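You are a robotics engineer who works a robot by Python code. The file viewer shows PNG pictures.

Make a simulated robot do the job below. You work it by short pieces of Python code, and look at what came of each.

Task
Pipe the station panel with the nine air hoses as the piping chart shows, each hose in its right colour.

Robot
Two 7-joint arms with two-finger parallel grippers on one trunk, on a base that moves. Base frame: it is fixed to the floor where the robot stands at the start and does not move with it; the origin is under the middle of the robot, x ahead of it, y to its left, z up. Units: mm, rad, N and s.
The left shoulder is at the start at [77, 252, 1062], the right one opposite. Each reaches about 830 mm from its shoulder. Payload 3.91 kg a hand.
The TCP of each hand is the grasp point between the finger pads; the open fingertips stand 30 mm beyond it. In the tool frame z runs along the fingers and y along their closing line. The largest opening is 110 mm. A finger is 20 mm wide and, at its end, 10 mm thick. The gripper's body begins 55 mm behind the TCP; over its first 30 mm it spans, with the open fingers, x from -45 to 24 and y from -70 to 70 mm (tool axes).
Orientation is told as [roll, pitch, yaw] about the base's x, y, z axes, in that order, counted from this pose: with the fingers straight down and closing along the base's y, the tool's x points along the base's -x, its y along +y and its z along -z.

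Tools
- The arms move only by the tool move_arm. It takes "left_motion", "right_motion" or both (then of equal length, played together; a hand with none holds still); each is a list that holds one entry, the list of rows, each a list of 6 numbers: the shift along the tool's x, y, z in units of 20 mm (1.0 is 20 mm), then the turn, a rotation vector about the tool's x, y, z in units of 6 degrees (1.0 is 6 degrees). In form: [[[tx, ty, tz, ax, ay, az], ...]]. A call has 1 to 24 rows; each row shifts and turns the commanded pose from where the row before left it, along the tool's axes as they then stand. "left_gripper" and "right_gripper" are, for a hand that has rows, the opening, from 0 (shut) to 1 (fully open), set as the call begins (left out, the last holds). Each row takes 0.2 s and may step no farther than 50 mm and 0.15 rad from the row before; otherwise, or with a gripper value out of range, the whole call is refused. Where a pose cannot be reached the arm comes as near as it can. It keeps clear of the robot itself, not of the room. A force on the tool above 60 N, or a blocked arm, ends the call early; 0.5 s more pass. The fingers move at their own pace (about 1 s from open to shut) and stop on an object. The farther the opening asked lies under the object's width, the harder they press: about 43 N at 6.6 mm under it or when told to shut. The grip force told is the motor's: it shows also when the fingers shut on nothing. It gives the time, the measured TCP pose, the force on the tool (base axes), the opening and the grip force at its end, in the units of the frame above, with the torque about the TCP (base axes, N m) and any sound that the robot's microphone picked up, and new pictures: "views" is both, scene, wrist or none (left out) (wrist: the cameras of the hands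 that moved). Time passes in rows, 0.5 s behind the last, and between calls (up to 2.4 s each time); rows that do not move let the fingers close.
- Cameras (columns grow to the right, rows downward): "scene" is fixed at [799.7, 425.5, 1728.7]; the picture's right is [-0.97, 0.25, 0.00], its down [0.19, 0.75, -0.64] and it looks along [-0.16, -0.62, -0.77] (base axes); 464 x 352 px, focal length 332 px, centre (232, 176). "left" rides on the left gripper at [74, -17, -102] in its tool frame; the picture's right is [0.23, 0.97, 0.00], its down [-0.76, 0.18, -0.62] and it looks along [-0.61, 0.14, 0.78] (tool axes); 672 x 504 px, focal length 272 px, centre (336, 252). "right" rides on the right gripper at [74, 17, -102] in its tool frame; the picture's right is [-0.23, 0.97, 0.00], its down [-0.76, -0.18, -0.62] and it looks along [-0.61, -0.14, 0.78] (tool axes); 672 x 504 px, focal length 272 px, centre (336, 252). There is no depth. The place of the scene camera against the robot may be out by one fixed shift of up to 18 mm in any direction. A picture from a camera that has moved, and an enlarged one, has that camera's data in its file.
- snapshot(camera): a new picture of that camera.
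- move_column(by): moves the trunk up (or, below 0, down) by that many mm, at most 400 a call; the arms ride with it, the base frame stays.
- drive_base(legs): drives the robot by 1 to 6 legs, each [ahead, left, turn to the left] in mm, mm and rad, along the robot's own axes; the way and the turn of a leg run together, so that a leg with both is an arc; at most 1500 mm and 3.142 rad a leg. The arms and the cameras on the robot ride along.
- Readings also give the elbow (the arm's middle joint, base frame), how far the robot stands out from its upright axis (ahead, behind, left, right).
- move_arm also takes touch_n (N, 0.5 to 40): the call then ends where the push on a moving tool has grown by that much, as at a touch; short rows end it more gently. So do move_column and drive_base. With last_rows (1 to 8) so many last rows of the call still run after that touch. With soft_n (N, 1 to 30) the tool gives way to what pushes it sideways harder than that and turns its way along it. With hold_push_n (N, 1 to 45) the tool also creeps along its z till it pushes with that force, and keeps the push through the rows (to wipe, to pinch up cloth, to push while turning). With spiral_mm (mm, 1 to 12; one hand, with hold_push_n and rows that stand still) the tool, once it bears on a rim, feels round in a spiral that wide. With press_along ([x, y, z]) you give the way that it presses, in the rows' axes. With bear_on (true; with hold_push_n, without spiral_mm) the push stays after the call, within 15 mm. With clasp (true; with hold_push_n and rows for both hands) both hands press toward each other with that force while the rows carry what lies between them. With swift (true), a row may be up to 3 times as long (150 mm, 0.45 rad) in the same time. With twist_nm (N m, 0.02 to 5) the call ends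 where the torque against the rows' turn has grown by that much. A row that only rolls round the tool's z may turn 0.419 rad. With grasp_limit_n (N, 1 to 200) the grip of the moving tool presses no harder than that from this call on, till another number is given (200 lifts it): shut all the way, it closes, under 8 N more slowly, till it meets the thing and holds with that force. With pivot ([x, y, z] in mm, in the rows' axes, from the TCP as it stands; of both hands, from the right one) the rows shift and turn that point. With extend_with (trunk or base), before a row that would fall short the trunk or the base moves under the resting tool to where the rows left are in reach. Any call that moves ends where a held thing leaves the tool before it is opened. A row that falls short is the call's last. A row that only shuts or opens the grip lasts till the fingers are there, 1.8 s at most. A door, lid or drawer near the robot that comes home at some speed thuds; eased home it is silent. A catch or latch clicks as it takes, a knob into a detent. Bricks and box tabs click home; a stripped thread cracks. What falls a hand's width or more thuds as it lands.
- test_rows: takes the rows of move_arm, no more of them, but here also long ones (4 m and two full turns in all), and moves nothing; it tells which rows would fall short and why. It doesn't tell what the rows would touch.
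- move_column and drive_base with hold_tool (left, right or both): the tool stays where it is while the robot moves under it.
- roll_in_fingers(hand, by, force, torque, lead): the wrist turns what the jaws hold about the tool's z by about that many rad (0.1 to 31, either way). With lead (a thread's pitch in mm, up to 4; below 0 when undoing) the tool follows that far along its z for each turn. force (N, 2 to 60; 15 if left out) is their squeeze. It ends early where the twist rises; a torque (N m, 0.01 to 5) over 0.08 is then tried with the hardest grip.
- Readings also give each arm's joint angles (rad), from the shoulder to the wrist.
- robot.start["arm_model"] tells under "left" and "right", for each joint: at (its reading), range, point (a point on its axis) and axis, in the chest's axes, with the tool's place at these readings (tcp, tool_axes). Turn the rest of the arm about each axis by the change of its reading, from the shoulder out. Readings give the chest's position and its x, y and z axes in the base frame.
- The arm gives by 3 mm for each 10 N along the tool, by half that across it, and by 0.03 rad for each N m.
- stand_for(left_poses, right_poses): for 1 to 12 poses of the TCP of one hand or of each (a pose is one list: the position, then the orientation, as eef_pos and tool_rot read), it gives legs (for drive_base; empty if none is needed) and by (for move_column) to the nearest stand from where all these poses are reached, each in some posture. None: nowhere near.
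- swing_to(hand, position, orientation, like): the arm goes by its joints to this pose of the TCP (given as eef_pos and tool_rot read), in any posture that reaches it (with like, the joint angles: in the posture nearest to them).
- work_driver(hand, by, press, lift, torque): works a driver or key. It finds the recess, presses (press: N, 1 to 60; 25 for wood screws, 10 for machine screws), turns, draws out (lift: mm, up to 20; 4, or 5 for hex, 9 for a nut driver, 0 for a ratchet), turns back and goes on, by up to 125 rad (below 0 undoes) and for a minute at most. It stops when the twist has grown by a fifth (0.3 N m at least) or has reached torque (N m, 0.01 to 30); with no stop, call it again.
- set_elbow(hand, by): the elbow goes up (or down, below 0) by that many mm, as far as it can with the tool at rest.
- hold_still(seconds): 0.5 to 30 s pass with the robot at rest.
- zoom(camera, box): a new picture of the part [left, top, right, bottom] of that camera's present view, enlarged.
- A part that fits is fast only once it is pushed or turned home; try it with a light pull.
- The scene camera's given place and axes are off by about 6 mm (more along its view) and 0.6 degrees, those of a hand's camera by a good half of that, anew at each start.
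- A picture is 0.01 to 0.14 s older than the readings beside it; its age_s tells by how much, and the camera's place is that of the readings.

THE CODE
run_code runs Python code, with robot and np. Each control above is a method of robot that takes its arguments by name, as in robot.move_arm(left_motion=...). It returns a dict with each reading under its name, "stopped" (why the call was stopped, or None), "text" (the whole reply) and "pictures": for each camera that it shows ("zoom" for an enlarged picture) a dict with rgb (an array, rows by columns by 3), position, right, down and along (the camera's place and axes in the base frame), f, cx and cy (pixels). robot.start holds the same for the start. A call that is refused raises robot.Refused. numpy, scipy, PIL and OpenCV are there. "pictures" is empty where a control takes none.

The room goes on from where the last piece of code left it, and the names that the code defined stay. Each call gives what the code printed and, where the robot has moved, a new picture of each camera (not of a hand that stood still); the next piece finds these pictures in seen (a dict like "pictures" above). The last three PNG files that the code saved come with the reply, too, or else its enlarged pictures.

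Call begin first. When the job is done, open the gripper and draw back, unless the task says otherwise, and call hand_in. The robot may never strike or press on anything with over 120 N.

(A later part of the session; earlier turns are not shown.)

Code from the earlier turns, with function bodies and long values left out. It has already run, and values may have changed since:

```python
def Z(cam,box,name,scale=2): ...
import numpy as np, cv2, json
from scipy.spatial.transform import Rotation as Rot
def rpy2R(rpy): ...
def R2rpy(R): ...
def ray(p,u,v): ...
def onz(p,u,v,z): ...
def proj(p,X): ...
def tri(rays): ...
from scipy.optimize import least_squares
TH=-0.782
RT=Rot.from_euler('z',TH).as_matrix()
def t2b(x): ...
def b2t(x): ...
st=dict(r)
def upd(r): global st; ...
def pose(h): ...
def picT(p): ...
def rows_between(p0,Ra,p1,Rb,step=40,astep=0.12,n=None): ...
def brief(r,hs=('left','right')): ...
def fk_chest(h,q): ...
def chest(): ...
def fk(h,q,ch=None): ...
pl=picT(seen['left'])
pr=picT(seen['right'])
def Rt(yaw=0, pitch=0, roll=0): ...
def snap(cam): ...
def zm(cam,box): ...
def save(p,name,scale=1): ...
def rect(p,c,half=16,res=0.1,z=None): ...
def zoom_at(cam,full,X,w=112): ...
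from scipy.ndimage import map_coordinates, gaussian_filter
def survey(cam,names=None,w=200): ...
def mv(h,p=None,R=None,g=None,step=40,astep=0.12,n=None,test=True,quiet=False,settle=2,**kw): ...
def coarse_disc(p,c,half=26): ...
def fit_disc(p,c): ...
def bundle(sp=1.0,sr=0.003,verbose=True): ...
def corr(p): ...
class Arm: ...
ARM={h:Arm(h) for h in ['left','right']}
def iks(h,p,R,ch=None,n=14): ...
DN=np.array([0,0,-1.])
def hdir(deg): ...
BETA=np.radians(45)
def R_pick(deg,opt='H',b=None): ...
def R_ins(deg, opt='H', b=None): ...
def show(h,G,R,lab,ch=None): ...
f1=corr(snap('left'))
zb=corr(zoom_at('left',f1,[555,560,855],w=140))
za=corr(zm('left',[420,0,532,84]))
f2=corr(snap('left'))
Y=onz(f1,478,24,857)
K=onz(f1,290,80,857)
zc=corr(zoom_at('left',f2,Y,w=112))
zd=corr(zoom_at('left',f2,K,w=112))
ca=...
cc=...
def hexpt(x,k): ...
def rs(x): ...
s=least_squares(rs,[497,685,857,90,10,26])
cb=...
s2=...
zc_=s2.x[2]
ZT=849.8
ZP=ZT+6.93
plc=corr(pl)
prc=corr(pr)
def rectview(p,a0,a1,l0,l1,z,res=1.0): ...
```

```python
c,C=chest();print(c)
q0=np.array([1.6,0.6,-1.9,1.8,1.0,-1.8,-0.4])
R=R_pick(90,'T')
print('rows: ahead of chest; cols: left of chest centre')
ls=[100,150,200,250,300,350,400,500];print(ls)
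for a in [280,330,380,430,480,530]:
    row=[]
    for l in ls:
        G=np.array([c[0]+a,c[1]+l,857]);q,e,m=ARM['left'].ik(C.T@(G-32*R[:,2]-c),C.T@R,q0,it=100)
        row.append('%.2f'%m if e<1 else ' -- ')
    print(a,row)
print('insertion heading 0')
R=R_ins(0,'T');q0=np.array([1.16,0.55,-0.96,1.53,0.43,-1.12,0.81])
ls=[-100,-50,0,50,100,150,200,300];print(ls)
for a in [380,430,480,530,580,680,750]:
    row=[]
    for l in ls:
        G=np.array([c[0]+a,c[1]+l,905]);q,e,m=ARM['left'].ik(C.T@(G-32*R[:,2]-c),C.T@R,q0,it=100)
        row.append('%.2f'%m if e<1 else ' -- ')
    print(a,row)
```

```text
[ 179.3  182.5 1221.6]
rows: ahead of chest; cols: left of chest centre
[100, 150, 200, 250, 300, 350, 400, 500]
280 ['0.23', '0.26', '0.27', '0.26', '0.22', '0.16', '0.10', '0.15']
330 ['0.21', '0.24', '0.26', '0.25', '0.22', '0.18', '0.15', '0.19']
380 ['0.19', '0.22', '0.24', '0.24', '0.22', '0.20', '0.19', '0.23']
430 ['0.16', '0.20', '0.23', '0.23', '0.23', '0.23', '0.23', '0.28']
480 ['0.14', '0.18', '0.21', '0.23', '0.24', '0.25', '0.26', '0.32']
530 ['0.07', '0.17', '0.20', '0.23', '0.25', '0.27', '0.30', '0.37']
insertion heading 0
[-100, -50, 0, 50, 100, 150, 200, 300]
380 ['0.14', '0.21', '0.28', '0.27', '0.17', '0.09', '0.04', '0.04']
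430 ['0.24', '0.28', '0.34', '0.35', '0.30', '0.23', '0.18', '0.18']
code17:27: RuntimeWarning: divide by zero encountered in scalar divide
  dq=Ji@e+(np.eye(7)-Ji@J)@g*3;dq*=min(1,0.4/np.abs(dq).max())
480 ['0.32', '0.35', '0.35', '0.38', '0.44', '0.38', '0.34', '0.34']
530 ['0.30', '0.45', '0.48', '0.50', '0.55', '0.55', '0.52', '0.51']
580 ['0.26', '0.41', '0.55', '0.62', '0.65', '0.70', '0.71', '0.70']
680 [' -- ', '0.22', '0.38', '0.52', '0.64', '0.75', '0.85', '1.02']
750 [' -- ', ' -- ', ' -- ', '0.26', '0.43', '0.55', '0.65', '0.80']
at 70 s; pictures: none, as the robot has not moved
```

```python
GT=np.array([0,0,32.])
def gp(G,R): return np.array(G,float)-R@GT
r=mv('left',[560,520,1020],Rt(20,0))
r=mv('left',gp([520,400,990],R_pick(90,'T')),R_pick(90,'T'),g=0.25)
r=mv('right',[600,-100,1060],Rt(-20,0))
brief(r)
def heading(): return st['robot x, y, heading'][2]-TH
def basepos(): return b2t(list(st['robot x, y, heading'][:2])+[0])[:2]
def drive_to(a,l,**kw):
    hd=heading();d=np.array([a,l])-basepos();legs=[]
    if abs(hd)>0.03: legs.append([0,0,-hd]);hd=0
    legs.append([float(np.cos(hd)*d[0]+np.sin(hd)*d[1]),float(-np.sin(hd)*d[0]+np.cos(hd)*d[1]),0])
    r=upd(robot.drive_base(legs=legs,**kw));print('base',basepos(),round(heading(),3),'stop',r['stopped']);return r
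r=drive_to(150,490);brief(r)
```

```text
left at [ 560.2  521.1 1021. ] err [0.2 1.1 1. ] 0.3 deg F [-0.6 -0.4 -0.2] w 110.0 stop: None
left at [ 519.8  377.2 1013.7] err [-0.2 -0.2  1.1] 0.6 deg F [ 0.2 -0.1 -0.4] w 27.6 stop: None
right at [ 600.1 -101.7 1060.5] err [ 0.1 -1.7  0.5] 0.3 deg F [-0.6 -0.6 -0.6] w 110.0 stop: None
left: p=[ 519.9  377.5 1013.7] z=[-0.0, 0.71, -0.7] y=[1.0, -0.0, -0.0] F=[-0.1  1.2 -0.4] w=27.6 g=0.0 q=[2.19, 0.25, -2.14, 2.02, 1.71, -1.8, 0.04]
right: p=[ 600.1 -101.7 1060.5] z=[0.0, -0.0, -1.0] y=[0.34, 0.94, -0.0] F=[-0.6 -0.6 -0.6] w=110.0 g=0.0 q=[2.08, 1.06, -1.74, 2.0, -1.47, 1.55, -1.83]
stopped=None t=77.0
base [153.6 488.4] 0.0 stop None
left: p=[ 520.   666.2 1014.7] z=[0.03, 0.71, -0.7] y=[1.0, -0.04, 0.0] F=[ 0.1 -0.1 -0.5] w=27.6 g=0.0 q=[2.19, 0.25, -2.14, 2.03, 1.71, -1.8, 0.04]
right: p=[ 583.9  185.7 1060.1] z=[0.0, -0.0, -1.0] y=[0.38, 0.93, -0.0] F=[-0.4 -0.1  0.2] w=110.0 g=0.0 q=[2.08, 1.06, -1.74, 2.0, -1.47, 1.55, -1.83]
stopped=None t=80.8
at 81 s; pictures: scene, right, left
```

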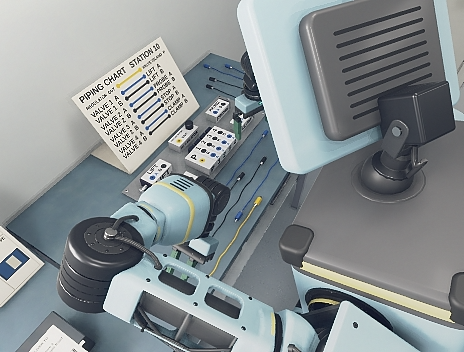

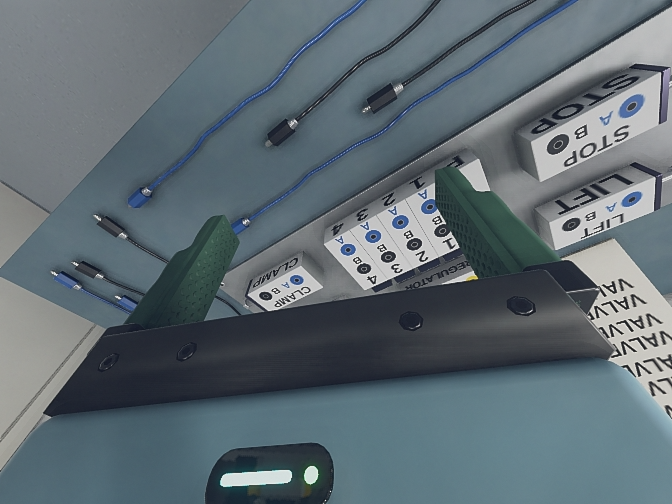

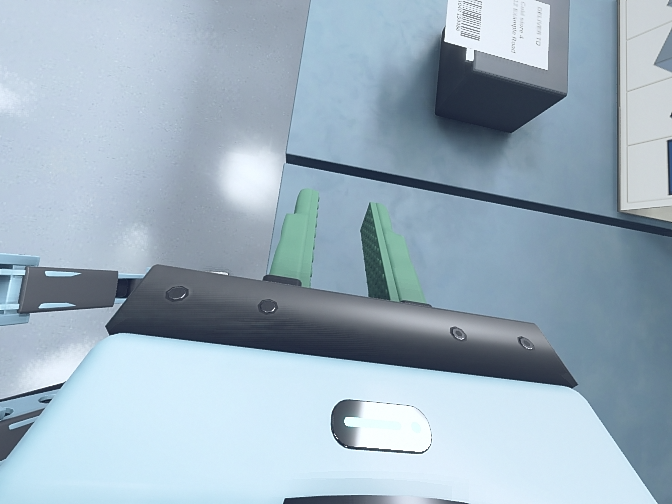

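```python
HR,HL=8.0,26.0
VL=np.array([[s*HL/2,HR*np.cos(k*np.pi/3),HR*np.sin(k*np.pi/3)] for s in(-1,1) for k in range(6)])
FACES=[(np.array([0,np.cos((k+.5)*np.pi/3),np.sin((k+.5)*np.pi/3)]),k) for k in range(6)]+[(np.array([-1.,0,0]),0),(np.array([1.,0,0]),6)]
EDGES=[(k,k+6,(k-1)%6,k) for k in range(6)]+[(k,(k+1)%6,k,6) for k in range(6)]+[(k+6,(k+1)%6+6,k,7) for k in range(6)]
def projN(p,X):
    d=np.atleast_2d(X)-p['position'];z=d@p['along']
    return np.stack([p['cx']+p['f']*(d@p['right'])/z,p['cy']+p['f']*(d@p['down'])/z],1)
def Rlie(deg):
    u=hdir(deg);return np.array([u,np.cross(-DN,u),-DN]).T
def circ(x,r,n=16): 
    a=np.linspace(0,2*np.pi,n,endpoint=False);return np.stack([np.full(n,x),r*np.cos(a),r*np.sin(a)],1)
TIPM=np.vstack([circ(13,2.8),circ(21.5,2.8),circ(23,1.6)]);FERM=np.vstack([circ(-13,5.5),circ(-22,3.6)])
def greenmask(rgb):
    g=gaussian_filter(rgb.astype(float),(1.5,1.5,0));R_,G_,B_=g[...,0],g[...,1],g[...,2]
    return (G_>R_*1.12+2)&(G_>B_*1.0+1)
def vis_edges(p,c,Rp):
    V=VL@Rp.T+c;fv=[((Rp@n)@(p['position']-V[i]))/np.linalg.norm(p['position']-V[i]) for n,i in FACES]
    return [(i,j,(fv[a]>0)!=(fv[b]>0),min(abs(fv[a]),abs(fv[b])),b) for i,j,a,b in EDGES if fv[a]>0 or fv[b]>0],fv
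def fit_plug(p,c,Rp,mode='lie',ranges=(16,8,4,3),ignore=None,prior=None):
    c=np.array(c,float);rgb=gaussian_filter(p['rgb'].astype(float),(1.2,1.2,0));H,W=rgb.shape[:2]
    gm=greenmask(p['rgb']).astype(np.uint8); gm=cv2.morphologyEx(gm,cv2.MORPH_OPEN,np.ones((5,5),np.uint8))
    if ignore is not None: gm=gm|ignore.astype(np.uint8)
    c0,R0_=c.copy(),Rp.copy()
    for rg in ranges:
        ed,fv=vis_edges(p,c,Rp);m=cv2.dilate(gm,np.ones((2*min(rg,5)+3,)*2,np.uint8))
        for M,fi in((TIPM,7),(FERM,6)):
            hull=cv2.convexHull(projN(p,M@Rp.T+c).astype(np.int32));t=np.zeros_like(m);cv2.fillConvexPoly(t,hull,1);t=cv2.dilate(t,np.ones((9,9),np.uint8))
            if fv[fi]<0:
                cv2.fillConvexPoly(t2:=np.zeros_like(m),cv2.convexHull(projN(p,VL@Rp.T+c).astype(np.int32)),1);t=t&(1-cv2.erode(t2,np.ones((15,15),np.uint8)))
            m=m|t
        S_=[]
        for i,j,sil,gr,_ in ed:
            if not sil and gr<0.15: continue
            a,b=projN(p,VL[[i,j]]@Rp.T+c);Ln=np.linalg.norm(b-a)
            if Ln<12: continue
            n=np.array([(b-a)[1],-(b-a)[0]])/Ln;tg=(b-a)/Ln
            for t in np.linspace(0.12,0.88,max(3,int(Ln/9))):
                X=VL[i]*(1-t)+VL[j]*t;q=projN(p,X@Rp.T+c)[0]
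                if not(rg+2<q[0]<W-rg-2 and rg+2<q[1]<H-rg-2) or m[int(q[1]),int(q[0])]: continue
                ss=np.arange(-rg,rg+.01,0.5);prof=0
                for o in(-2,0,2):
                    P=q+np.outer(ss,n)+o*tg-0.5
                    prof=prof+np.stack([map_coordinates(rgb[...,k],[P[:,1],P[:,0]],order=1,mode='nearest') for k in range(3)],1)/3
                g=np.linalg.norm(np.gradient(prof,0.5,axis=0),axis=1)/(np.sqrt(prof.mean(1)+10)/10)
                k=np.argmax(g*np.exp(-0.5*(ss/rg)**2))
                if g[k]<1.5 or k in(0,len(ss)-1): continue
                S_.append((X,q+ss[k]*n,n,(1 if sil else 0.5)*min(1,g[k]/6)))
        if len(S_)<8: return c,Rp,dict(n=len(S_),rms=99,pts=np.zeros((0,2)))
        X=np.array([s[0] for s in S_]);Q=np.array([s[1] for s in S_]);N=np.array([s[2] for s in S_]);Wt=np.array([s[3] for s in S_])
        def ap(x):
            if mode=='lie': return c+np.array([x[0],x[1],0]),Rot.from_rotvec([0,0,x[2]/50]).as_matrix()@Rp
            if mode=='liez': return c+np.array([x[0],x[1],x[3]]),Rot.from_rotvec([0,0,x[2]/50]).as_matrix()@Rp
            return c+x[:3],Rp@Rot.from_rotvec(x[3:]/50).as_matrix()
        def rs(x):
            cc_,RR=ap(x);e=((projN(p,X@RR.T+cc_)-Q)*N).sum(1)*Wt
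            if prior: e=np.concatenate([e,(cc_-c0)/prior[0],Rot.from_matrix(R0_.T@RR).as_rotvec()/np.radians(prior[1:])])
            return e
        s=least_squares(rs,np.zeros({'lie':3,'liez':4,'free':6}[mode]),loss='cauchy',f_scale=max(0.7,rg/4))
        c,Rp=ap(s.x)
    e=np.abs(s.fun[:len(X)]/Wt)
    return c,Rp,dict(n=len(X),rms=float(np.median(e)),inl=float((e<1.5).mean()),pts=Q)
def overlay(p,c,Rp,info=None,marks=()):
    im=p['rgb'].copy();ed,_=vis_edges(p,c,Rp);V=projN(p,VL@Rp.T+c)
    f=lambda q:tuple(int(round((t-0.5)*16)) for t in q)
    for i,j,*_ in ed: cv2.line(im,f(V[i]),f(V[j]),(255,0,0),1,cv2.LINE_AA,4)
    for M in(TIPM,FERM): cv2.polylines(im,[cv2.convexHull(projN(p,M@Rp.T+c).astype(np.int32))],True,(255,0,255),1)
    if info is not None:
        for q in info['pts']: cv2.circle(im,f(q),16,(0,255,0),-1,cv2.LINE_AA,4)
    for X in marks: cv2.drawMarker(im,tuple(int(t) for t in proj(p,X)),(0,255,255),cv2.MARKER_CROSS,14,1)
    return im
def colscore(rgb,col):
    g=rgb.astype(float);R_,G_,B_=g[...,0],g[...,1],g[...,2]
    if col=='y': return ((R_+G_)/2-B_>45)
    if col=='b': return (B_-(R_+G_)/2>0.3*B_)&(B_>G_*1.25)&(B_>70)
    return (g.max(2)<np.percentile(g.max(2),70)*0.6)&~greenmask(rgb)
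def coarse_plug(p,c,Rp,col,rad=120):
    m=colscore(p['rgb'],col).astype(np.float32)*2-1
    gm=greenmask(p['rgb']); m[gm]=0
    hull=cv2.convexHull(projN(p,VL@Rp.T+c).astype(np.int32));x,y,w,h=cv2.boundingRect(hull)
    T=np.zeros((h+20,w+20),np.uint8);cv2.fillConvexPoly(T,hull-[x-10,y-10],1);T=T.astype(np.float32)*2-cv2.dilate(T,np.ones((15,15),np.uint8))
    pad=700;mp=np.pad(m,pad);sub=mp[pad+y-10-rad:pad+y+h+10+rad,pad+x-10-rad:pad+x+w+10+rad]
    sc=cv2.matchTemplate(sub,T,cv2.TM_CCORR);j,i=np.unravel_index(sc.argmax(),sc.shape)
    return proj(p,c)+[i-rad,j-rad]
def find_lying(cam,c,deg,col,w=130,mode='lie',name='z1.png'):
    full=corr(snap(cam));z=corr(zoom_at(cam,full,c,w));Rp=Rlie(deg)
    c=onz(z,*coarse_plug(z,np.array(c,float),Rp,col,200),ZP)
    c,Rp,info=fit_plug(z,c,Rp,mode)
    deg=np.degrees(np.arctan2(Rp[1,0],Rp[0,0]));print('plug',c,'deg %.1f'%deg,{k:round(v,2) for k,v in info.items() if k!='pts'})
    if name: save(overlay(z,c,Rp,info),name)
    return c,deg,z
c=np.array([498.4,684.5,ZP]);R=R_pick(89,'T')
r=mv('left',gp(c-30*R[:,2]+[0,0,25],R),R,g=0.27)
c,deg,z=find_lying('left',c,89,'y',mode='liez')
```

```text
left at [495.8 643.4 923.6] err [-1.8  2.7 -2. ] 0.3 deg F [-0.  -0.3  0.4] w 29.5 stop: None
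plug [498.3 683.  858.3] deg 89.4 {'n': 89, 'rms': 0.29, 'inl': 0.79}
at 82 s; pictures: scene, left, z1.png
```

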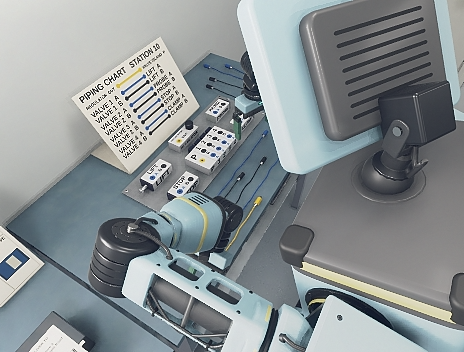

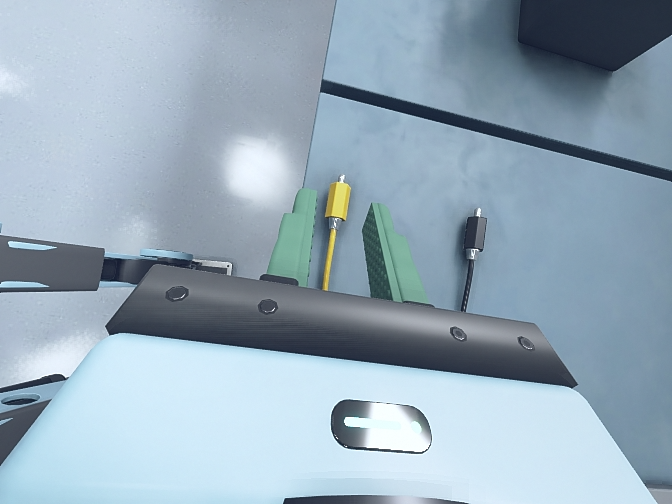

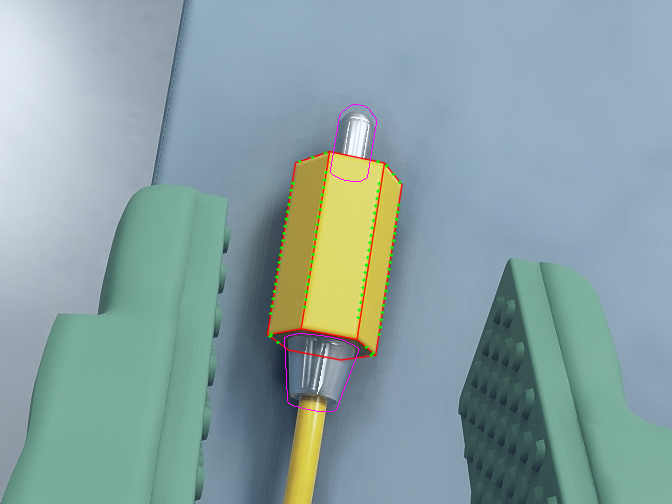

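```python
tp,tR=z['tool'];w=st['left_gripper_width']
for loc,uv in [([10,w/2,30],(510,259)),([-10,w/2,30],(459,410)),([10,-w/2,30],(228,197))]:
    X=tp+tR@loc;o,d=ray(z,*uv);o=tR.T@(o-tp);d=tR.T@d
    print(loc,proj(z,X),uv,'on z=30:',o+d*(30-o[2])/d[2],'on x:',o+d*(loc[0]-o[0])/d[0])
print('cam in tool',tR.T@(z['position']-tp))
zz=corr(zm('left',[280,170,420,275]));im=zz['rgb'].copy()
for sy in(-1,1):
    P=projN(zz,np.array([[10,sy*w/2,-20],[10,sy*w/2,30],[-10,sy*w/2,30],[-10,sy*w/2,-20]])@tR.T+tp)
    cv2.polylines(im,[P.astype(np.int32)],False,(255,0,0),1)
save(im,'z1.png',1.5)
```

```text
[10, 14.75, 30] [505.4 251.7] (510, 259) on z=30: [ 9.3 15.5 30. ] on x: [10.  15.1 28.5]
[-10, 14.75, 30] [455.4 399.5] (459, 410) on z=30: [-11.3  15.6  30. ] on x: [-10.   15.   27.9]
[10, -14.75, 30] [242.  197.4] (228, 197) on z=30: [  9.7 -16.2  30. ] on x: [ 10.  -16.2  29.5]
cam in tool [  77.6  -20.7 -109.5]
at 82 s; pictures: z1.png
```

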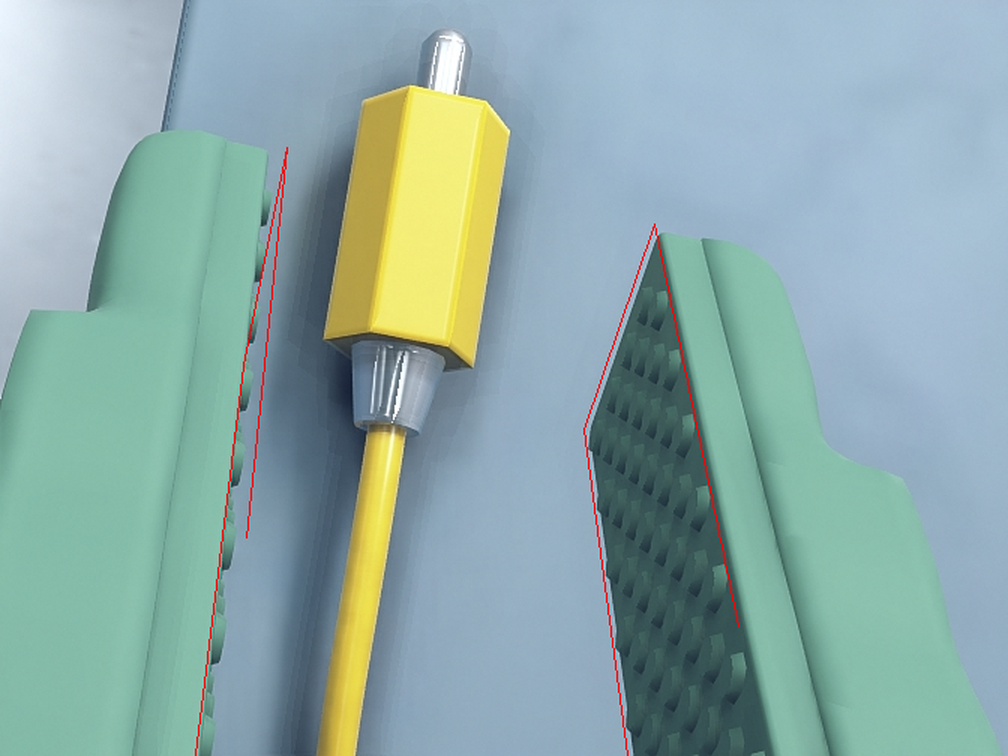

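```python
def fine(h,p,R,tol=0.9,n=3,**kw):
    for i in range(n):
        p1,R1=pose(h)
        if np.linalg.norm(p1-p)<tol and Rot.from_matrix(R1.T@R).magnitude()<0.01: break
        mv(h,p,R,test=False,quiet=True,step=10,**kw)
    print(h,'fine err',pose(h)[0]-p,'%.2f deg'%np.degrees(Rot.from_matrix(pose(h)[1].T@R).magnitude()),'after',i)
def shift(h,d,n=None,step=20,settle=2,g=None,**kw):
    p,R=pose(h);d=np.array(d,float);n=n or max(1,int(np.ceil(np.linalg.norm(d)/step)))
    rows=[[float(t) for t in R.T@d/n/20]+[0.,0.,0.]]*n+[[0.]*6]*settle
    a={h+'_motion':[rows]}
    if g is not None:a[h+'_gripper']=g
    return upd(robot.move_arm(**a,**kw))
c[2]=ZP;R=R_pick(deg,'T');G=c+3*R_pick(deg,'T')@np.array([np.sin(BETA),0,np.cos(BETA)])
r=mv('left',gp(G+[0,0,8],R),R,step=15)
fine('left',gp(G+[0,0,8],R),R)
c,deg,z=find_lying('left',c,deg,'y',mode='liez')
r=shift('left',[0,0,-14],n=14,settle=0,touch_n=3);print(r['text'])
p,R1=pose('left');print('G now',p+R1@GT,'corner',p+R1@[-10,0,30])
```

```text
left at [498.2 662.4 887.9] err [ 0.1 -1.   0.5] 0.3 deg F [-0.4 -0.3 -0.2] w 29.5 stop: None
left fine err [-0.1  0.6  0.1] 0.25 deg after 2
plug [499.3 683.  858.9] deg 89.5 {'n': 110, 'rms': 0.01, 'inl': 0.93}
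clock: 88.3
left_eef_pos: [822.3, 120.4, 878.6]
left_tool_rot: [0.001, 0.786, -2.36]
left_ft_force: [-0.5, -0.9, 1.0]
left_ft_torque: [0.05, 0.03, 0.04]
left_gripper_width: 29.5
left_finger_force: 0.1
left_joint angles: [1.899, 0.143, -2.288, 1.887, 1.515, -1.658, 0.176]
left_elbow: [910.3, 173.2, 1211.1]
right_eef_pos: [544.6, -278.8, 1061.5]
right_tool_rot: [-0.002, -0.004, -1.167]
right_ft_force: [-0.2, -0.3, -0.5]
right_ft_torque: [-0.01, 0.04, 0.01]
right_gripper_width: 110.0
right_finger_force: 0.1
right_joint angles: [2.082, 1.061, -1.742, 2.002, -1.468, 1.548, -1.829]
right_elbow: [237.1, -292.5, 1255.5]
left joints allow a turn about the tool's z of: [3.142, -2.793]
trunk travel left (down, up): [-473.0, 41.0]
robot x, y, heading: [453.4, 238.5, -0.782]
stands out: [479.0, 280.0, 347.0, 599.0]
chest position: [463.7, 224.3, 1224.1]
chest axes: [[0.6793, -0.6758, -0.286], [0.7053, 0.7089, 0.0], [0.2027, -0.2017, 0.9582]]
stopped in row 13 (left hand): the force on the tool changed by as much as was asked; the commanded pose now lies on the row's line, as far along as the tool got
G now [498.8 687.5 856. ] corner [498.7 679.1 850.3]
at 88 s; pictures: scene, left, z1.png
```

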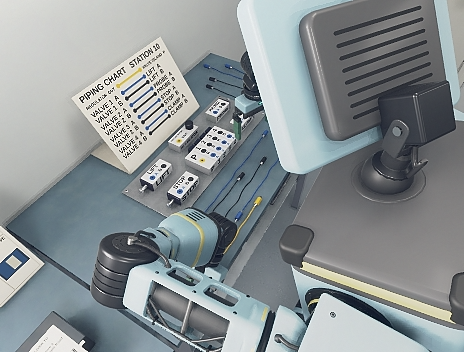

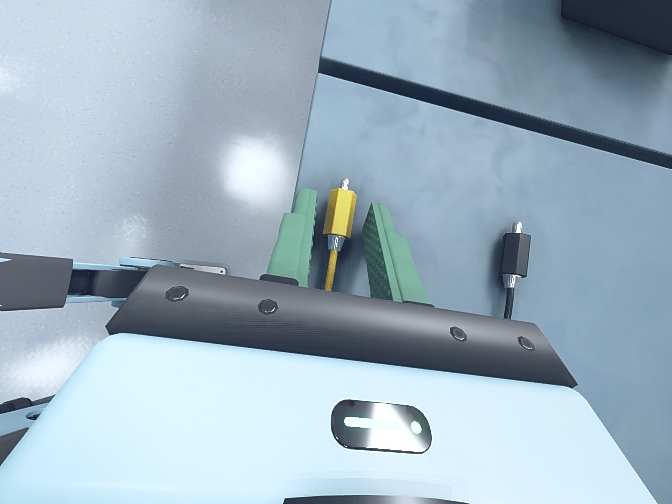

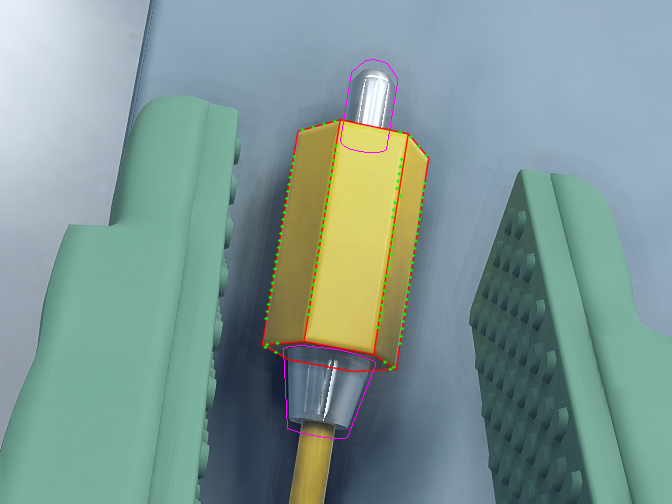

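```python
HR,HL=8.08,26.26
VL=np.array([[s*HL/2,HR*np.cos(k*np.pi/3),HR*np.sin(k*np.pi/3)] for s in(-1,1) for k in range(6)])
TIPM=np.vstack([circ(13,2.5),circ(20.7,2.5),circ(22,1.5)]);FERM=np.vstack([circ(-13,5.2),circ(-21.3,3.5)])
r=shift('left',[0,0,0.7],n=1)
r=shift('left',[0,0,0],n=4,g=0.0);brief(r,['left'])
HELD={}
def inhand(h,c=None,Rp=None,name='z1.png',w=112,ranges=(12,6,4,3),rolls=(0,)):
    tp,tR=pose(h)
    if c is None: c=tp+tR@HELD[h][0];Rp=tR@HELD[h][1]
    full=corr(snap(h));z=corr(zoom_at(h,full,c+3*Rp[:,0],w));best=None
    for ro in rolls:
        o=fit_plug(z,c,Rp@Rot.from_euler('x',ro,degrees=True).as_matrix(),'free',ranges=ranges,prior=(3,20,10,10))
        sc=o[2]['n']*o[2].get('inl',0)
        if best is None or sc>best[0]: best=(sc,o)
    c,Rp,info=best[1]
    HELD[h]=(tR.T@(c-tp),tR.T@Rp);u=HELD[h][1][:,0]
    print(h,'held c',HELD[h][0],'tip',HELD[h][0]+22*u,'beta %.1f side %.1f roll %.1f'%(np.degrees(np.arctan2(u[0],u[2])),np.degrees(np.arcsin(u[1])),(np.degrees(np.arctan2(HELD[h][1][1,2],HELD[h][1][1,1]))+30)%60-30),{k:round(v,2) for k,v in info.items() if k!='pts'})
    if name: save(overlay(z,c,Rp,info),name)
    return z
z=inhand('left',np.array([499,683,ZP]),Rlie(89.5),rolls=(0,15,30,-15))
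```

```text
left: p=[497.8 663.6 878.5] z=[0.0, 0.71, -0.71] y=[1.0, -0.01, -0.0] F=[ 0.4 -0.3  0.4] w=14.1 g=43.2 q=[1.9, 0.14, -2.29, 1.88, 1.52, -1.66, 0.18]
stopped=None t=90.8
left held c [-0.6  1.7 29.3] tip [15.   1.9 44.9] beta 44.9 side 0.4 roll -0.6 {'n': 97, 'rms': 0.09, 'inl': 0.95}
at 91 s; pictures: scene, left, z1.png
```

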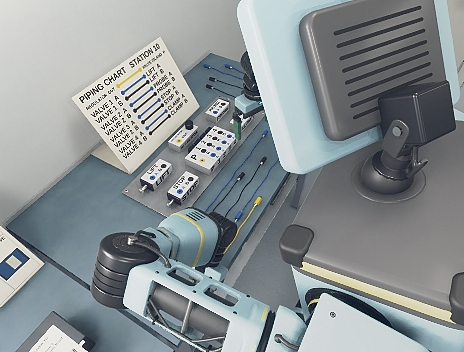

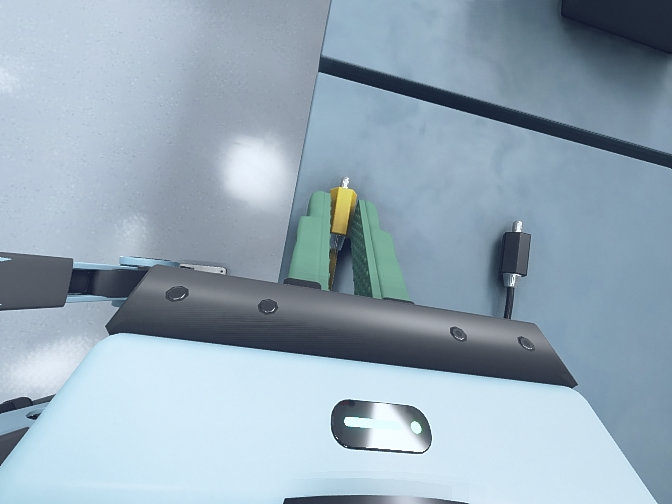

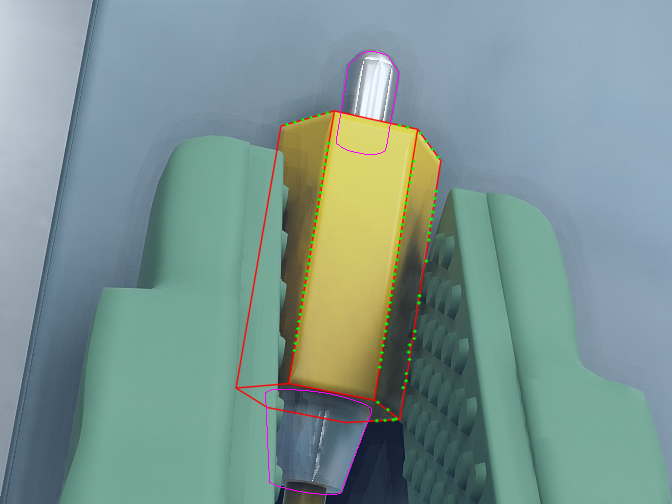

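```python
def path_rows(h,wps,step=40,astep=0.12,pt=GT):
    # wps: list of (G,R); the point pt (tool frame) moves on straight lines
    p,R=pose(h);rows=[];G0=p+R@pt
    for G1,R1 in wps:
        G1=np.array(G1,float);rv=Rot.from_matrix(R.T@R1).as_rotvec();Rs=R.copy()
        n=max(1,int(np.ceil(max(np.linalg.norm(G1-G0)/step,np.linalg.norm(rv)/astep))))
        for i in range(1,n+1):
            Rn=Rs@Rot.from_rotvec(rv*i/n).as_matrix();pn=G0+(G1-G0)*i/n-Rn@pt
            rows.append([float(t) for t in list(R.T@(pn-p)/20)+list(rv/n/np.radians(6))]);p,R=pn,Rn
        G0=G1
    return rows
def merge_rows(rows,k):
    out=[]
    for i in range(0,len(rows),k):
        p=np.zeros(3);R=np.eye(3)
        for w in rows[i:i+k]: p=p+R@np.array(w[:3]);R=R@Rot.from_rotvec(np.array(w[3:])*np.radians(6)).as_matrix()
        out.append([float(t) for t in list(p)+list(Rot.from_matrix(R).as_rotvec()/np.radians(6))])
    return out
def go(left=None,right=None,gl=None,gr=None,step=30,astep=0.11,test=True,settle=2,dry=False,quiet=False,**kw):
    W={h:w for h,w in(('left',left),('right',right)) if w is not None}
    RW={h:path_rows(h,w,step,astep) for h,w in W.items()}
    n=max(len(x) for x in RW.values())
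    for h in RW: RW[h]+= [[0.]*6]*(n-len(RW[h]))
    if test or dry:
        tr=robot.test_rows(**{h+'_motion':[merge_rows(x,int(np.ceil(n/24)))] for h,x in RW.items()})['text']
        if dry: print(tr);return
        if not tr.startswith('every row is in reach'): raise RuntimeError(tr)
    for h in RW: RW[h]+=[[0.]*6]*settle
    for i in range(0,n+settle,24):
        if i>=n: break
        a={h+'_motion':[x[i:i+24]] for h,x in RW.items()}
        if gl is not None:a['left_gripper']=gl
        if gr is not None:a['right_gripper']=gr
        r=upd(robot.move_arm(**a,**kw))
        if r['stopped']: break
    bad=False
    for h,w in W.items():
        p,R=pose(h);e=p+R@GT-w[-1][0];ea=np.degrees(Rot.from_matrix(R.T@w[-1][1]).magnitude());bad|=np.linalg.norm(e)>9 or ea>3
        if not quiet or bad: print(h,'G',p+R@GT,'err',e,'%.1fdeg'%ea,'F',b2t(st[h+'_ft_force']),'w',st[h+'_gripper_width'],'q',np.round(st[h+'_joint angles'],2).tolist())
    if r['stopped'] or bad: raise RuntimeError('STOPPED '+str(r['stopped'])+r['text'][-400:])
    return r
def Gof(h): p,R=pose(h);return p+R@GT
def R_half(deg): return R_pick(deg,'T',np.pi/2)
r=go(left=[([499,682,868],R_pick(89.5,'T')),([502,668,882],R_half(89.5))],step=10,astep=0.08)
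go(right=[([560,250,1020],Rt(0,0)),([497,330,930],R_pick(-90,'T'))],dry=True)
```

```text
left G [502.5 670.  882.8] err [0.5 2.  0.8] 0.4deg F [ 0.4  0.7 -0.5] w 14.1 q [1.98, 0.74, -2.12, 2.22, 1.35, -1.14, -0.08]
every row is in reach
at 94 s; pictures: scene, left
```

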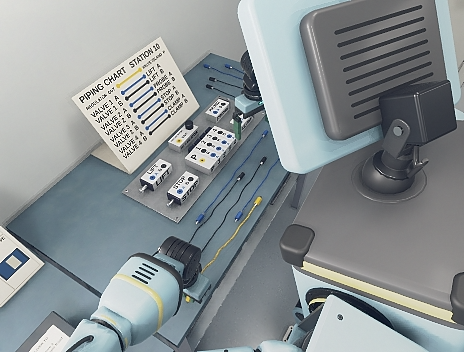

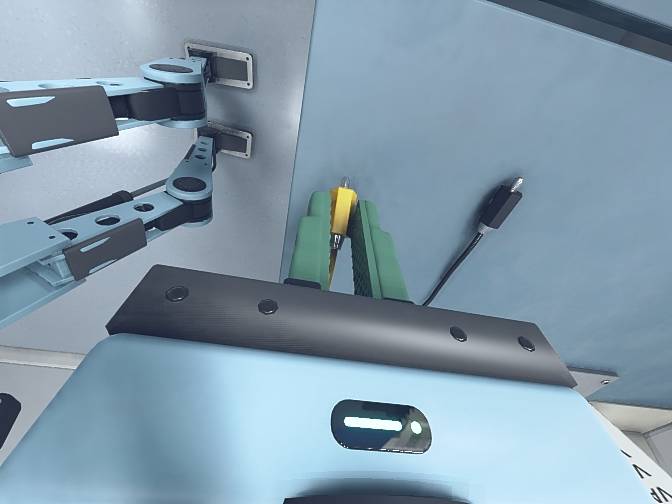

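```python
def swing(h,p,R,like):
    r=upd(robot.swing_to(hand=h,position=[float(x) for x in t2b(p)],orientation=[float(x) for x in R2rpy(RT@R)],like=[float(x) for x in like]));brief(r,[h]);return r
r=mv('right',[600,190,1110],Rt(10,0),g=0.27)
q=np.array(st['right_joint angles']);like=q.copy();like[4]+=np.pi;like[5]*=-1;like[6]+=np.pi;print(q,like)
r=swing('right',[600,190,1110],Rt(10,0),like)
```

```text
right at [ 600.   190.7 1109.7] err [-0.   0.7 -0.3] 0.3 deg F [ 0.4  0.8 -0.8] w 29.3 stop: None
[ 2.1  1.  -1.7  1.9 -1.4  1.7 -2.4] [ 2.1  1.  -1.7  1.9  1.7 -1.7  0.7]
right: p=[ 599.6  190.6 1109.8] z=[-0.0, 0.0, -1.0] y=[-0.17, 0.98, 0.0] F=[ 0.1 -0.1 -0.6] w=29.3 g=0.0 q=[2.13, 1.0, -1.68, 1.9, 1.75, -1.65, 0.72]
stopped=None t=101.4
at 101 s; pictures: scene, right
```

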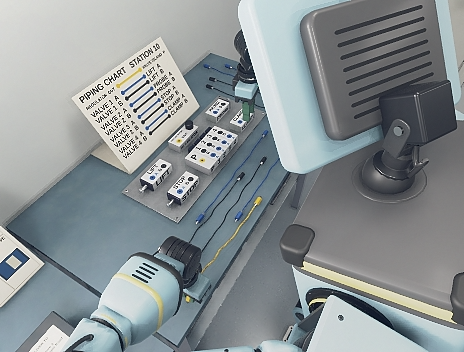

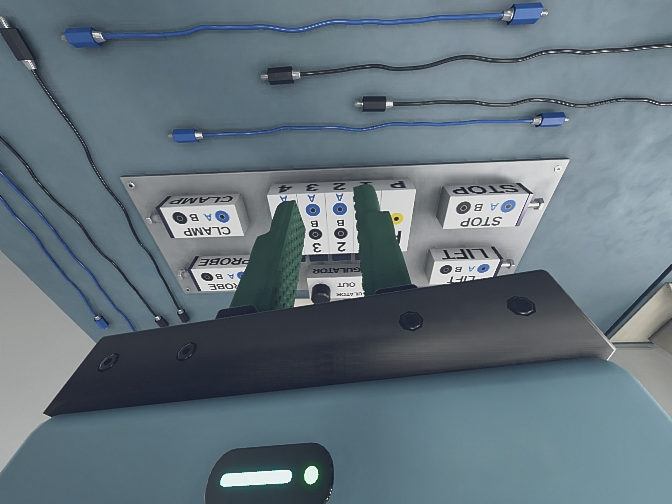

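```python
c=np.array([495.1,302.7,ZP]);R=R_pick(-90,'T')
r=go(right=[([520,280,990],R_half(-90)),(c+[0,15,35],R)],gr=0.215)
c,deg,z=find_lying('right',c,-90,'y',mode='liez')
```

```text
right G [495.6 317.6 892.8] err [ 0.5 -0.1  1.1] 0.2deg F [ 0.4  1.1 -0.1] w 23.3 q [1.9, 0.13, -2.14, 1.89, 1.57, -1.79, 0.19]
plug [493.9 302.8 856.8] deg -90.8 {'n': 83, 'rms': 0.35, 'inl': 0.98}
at 106 s; pictures: scene, right, z1.png
```

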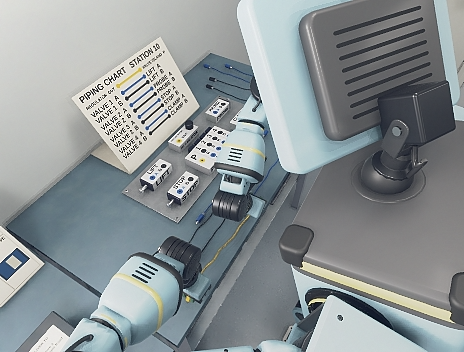

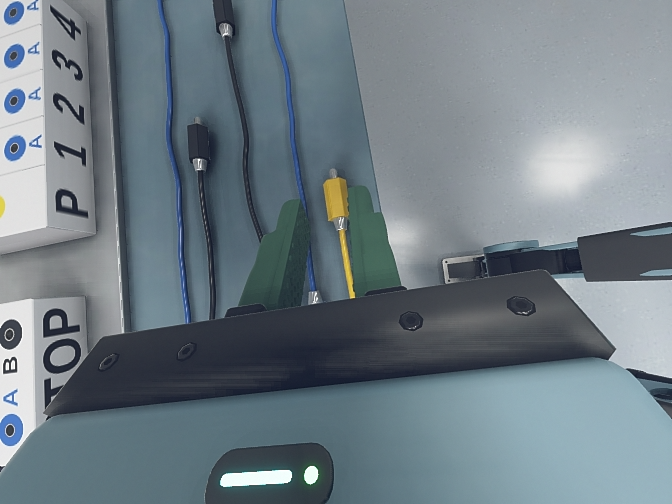

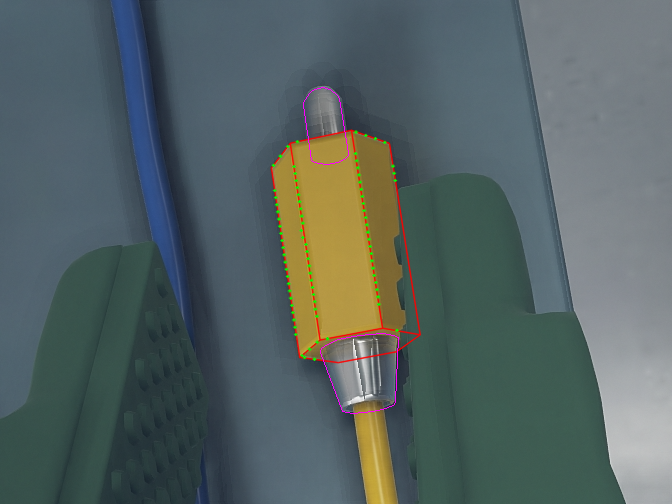

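```python
def nudge(h,d,Rdes=None,settle=3,**kw):
    # shift the grasp point by d, and turn to Rdes about it
    p,R=pose(h);rows=path_rows(h,[(p+R@GT+np.array(d,float),R if Rdes is None else Rdes)],8,0.05)+[[0.]*6]*settle
    return upd(robot.move_arm(**{h+'_motion':[rows]},**kw))
def grab(h,c,deg,col,off=0.0,mode='liez'):
    c=np.array([c[0],c[1],ZP]);R=R_pick(deg,'T');side=np.cross(-DN,hdir(deg))
    go(**{h:[(c+3*hdir(deg)+off*side+[0,0,11],R)]},step=12,quiet=True)
    for i in range(3):
        c,deg,z=find_lying(h,c,deg,col,mode=mode,name='z1.png');R=R_pick(deg,'T')
        d=c+3*hdir(deg)+off*side-Gof(h);d[2]=0
        print('  offset',d)
        if abs(d@side)<0.8 and abs(d@hdir(deg))<1.5: break
        nudge(h,d,R)
        if np.linalg.norm(d)<2: break
    r=shift(h,[0,0,-16],n=16,settle=0,touch_n=3)
    p,R1=pose(h);cz=(p+R1@[-10,0,30])[2];print('corner z %.1f'%cz,'F',b2t(st[h+'_ft_force']),str(r['stopped'])[:60])
    if not r['stopped'] or cz>852: raise RuntimeError('no table touch where expected')
    shift(h,[0,0,0.7],n=1,settle=0)
    r=shift(h,[0,0,0],n=3,g=0.0);print('width',st[h+'_gripper_width'],'grip',st[h+'_finger_force'],'F',b2t(st[h+'_ft_force']))
    p,R1=pose(h);y=R1[:,1];c=c-y*((c-p)@y)
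    inhand(h,c,Rlie(deg),name='z2.png',rolls=(0,15,30,-15))
grab('right',c,deg,'y',off=-1.0)
```

```text
plug [493.6 303.7 856.1] deg -91.1 {'n': 121, 'rms': 0.07, 'inl': 0.94}
  offset [1.5 2.5 0. ]
plug [493.2 303.6 855.7] deg -91.0 {'n': 122, 'rms': 0.05, 'inl': 0.96}
  offset [-2.2 -0.4  0. ]
plug [493.6 303.3 855.8] deg -91.1 {'n': 122, 'rms': 0.03, 'inl': 0.92}
  offset [-0.9 -1.   0. ]
corner z 849.8 F [-0.3  0.   1.3] stopped in row 13 (right hand): the force on the tool change
width 14.3 grip 43.6 F [0.  0.4 0.7]
right held c [-3.3  1.1 27.6] tip [12.2  1.1 43.2] beta 44.8 side -0.0 roll -0.8 {'n': 112, 'rms': 0.02, 'inl': 0.92}
at 115 s; pictures: scene, right, z1.png, z2.png
```

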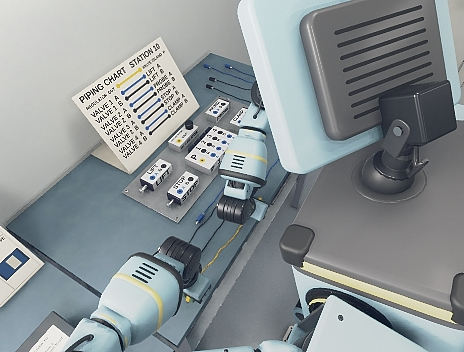

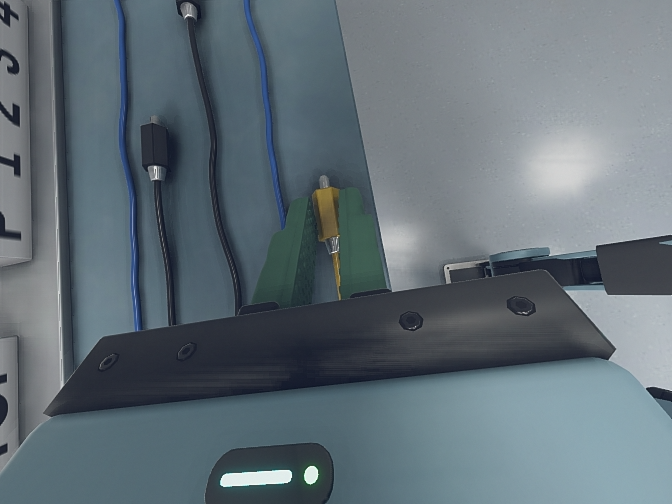

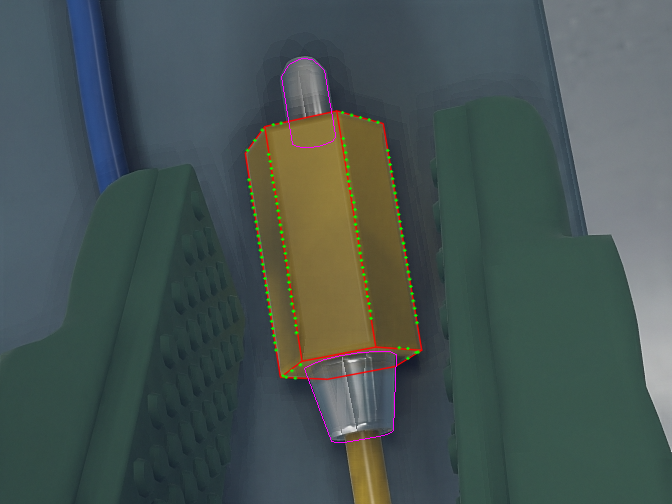

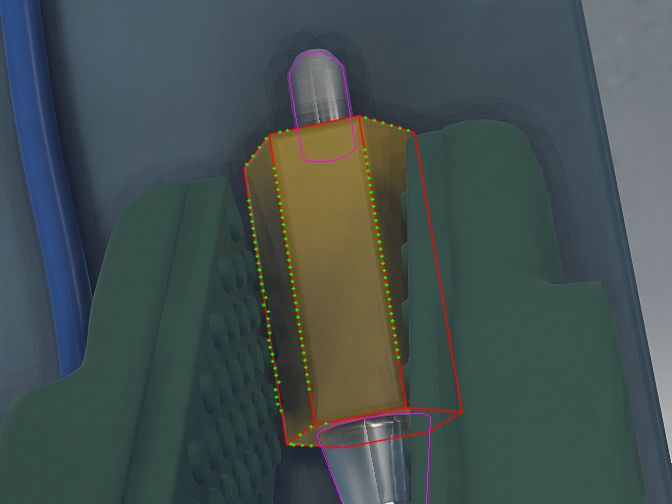

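```python
def Ri(deg): return R_ins(deg,'T')
gl,gr=Gof('left'),Gof('right')
r=go(right=[(gr+[0,3,14],R_pick(-91,'T'))],step=8)
r=go(left=[([530,640,930],R_half(89.5))],right=[([530,345,930],R_half(-91))],step=15,astep=0.08)
r=go(left=[([640,610,980],Ri(-25))],right=[([640,380,980],Ri(25))],step=15,astep=0.08)
inhand('left',name='z1.png');inhand('right',name='z2.png');
save(zm('scene',[130,130,290,290]),'z3.png',2)
```

```text
right G [491.2 302.2 870.5] err [-0.1  0.3  0. ] 0.4deg F [0.5 0.1 0.3] w 14.3 q [1.86, 0.16, -2.19, 1.9, 1.52, -1.76, 0.21]
left G [529.6 639.  930.2] err [-0.4 -1.   0.2] 0.3deg F [-0.5  0.2 -1.1] w 14.1 q [2.06, 0.66, -2.02, 2.14, 1.52, -1.21, -0.12]
right G [530.6 345.5 930.8] err [0.6 0.5 0.8] 0.4deg F [ 0.3 -1.2 -0.2] w 14.3 q [1.95, 0.66, -1.9, 2.12, 1.49, -1.3, -0.09]
left G [640.7 606.8 978.7] err [ 0.7 -3.2 -1.3] 0.3deg F [-0.4 -0.8 -1.4] w 14.1 q [1.81, 0.85, -1.8, 2.27, 0.61, -1.05, 1.28]
right G [639.8 382.2 980.4] err [-0.2  2.2  0.4] 0.6deg F [-0.1  1.1 -0.4] w 14.3 q [1.7, 0.81, -1.68, 2.26, 0.59, -1.13, 1.25]
left held c [-3.   1.9 31. ] tip [14.   1.8 45. ] beta 50.5 side -0.3 roll 5.6 {'n': 109, 'rms': 0.41, 'inl': 0.77}
right held c [-1.5  0.5 27.1] tip [14.6  1.2 42.2] beta 46.7 side 1.9 roll -5.6 {'n': 100, 'rms': 0.89, 'inl': 0.69}
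at 122 s; pictures: scene, right, left, z1.png, z2.png, z3.png
```

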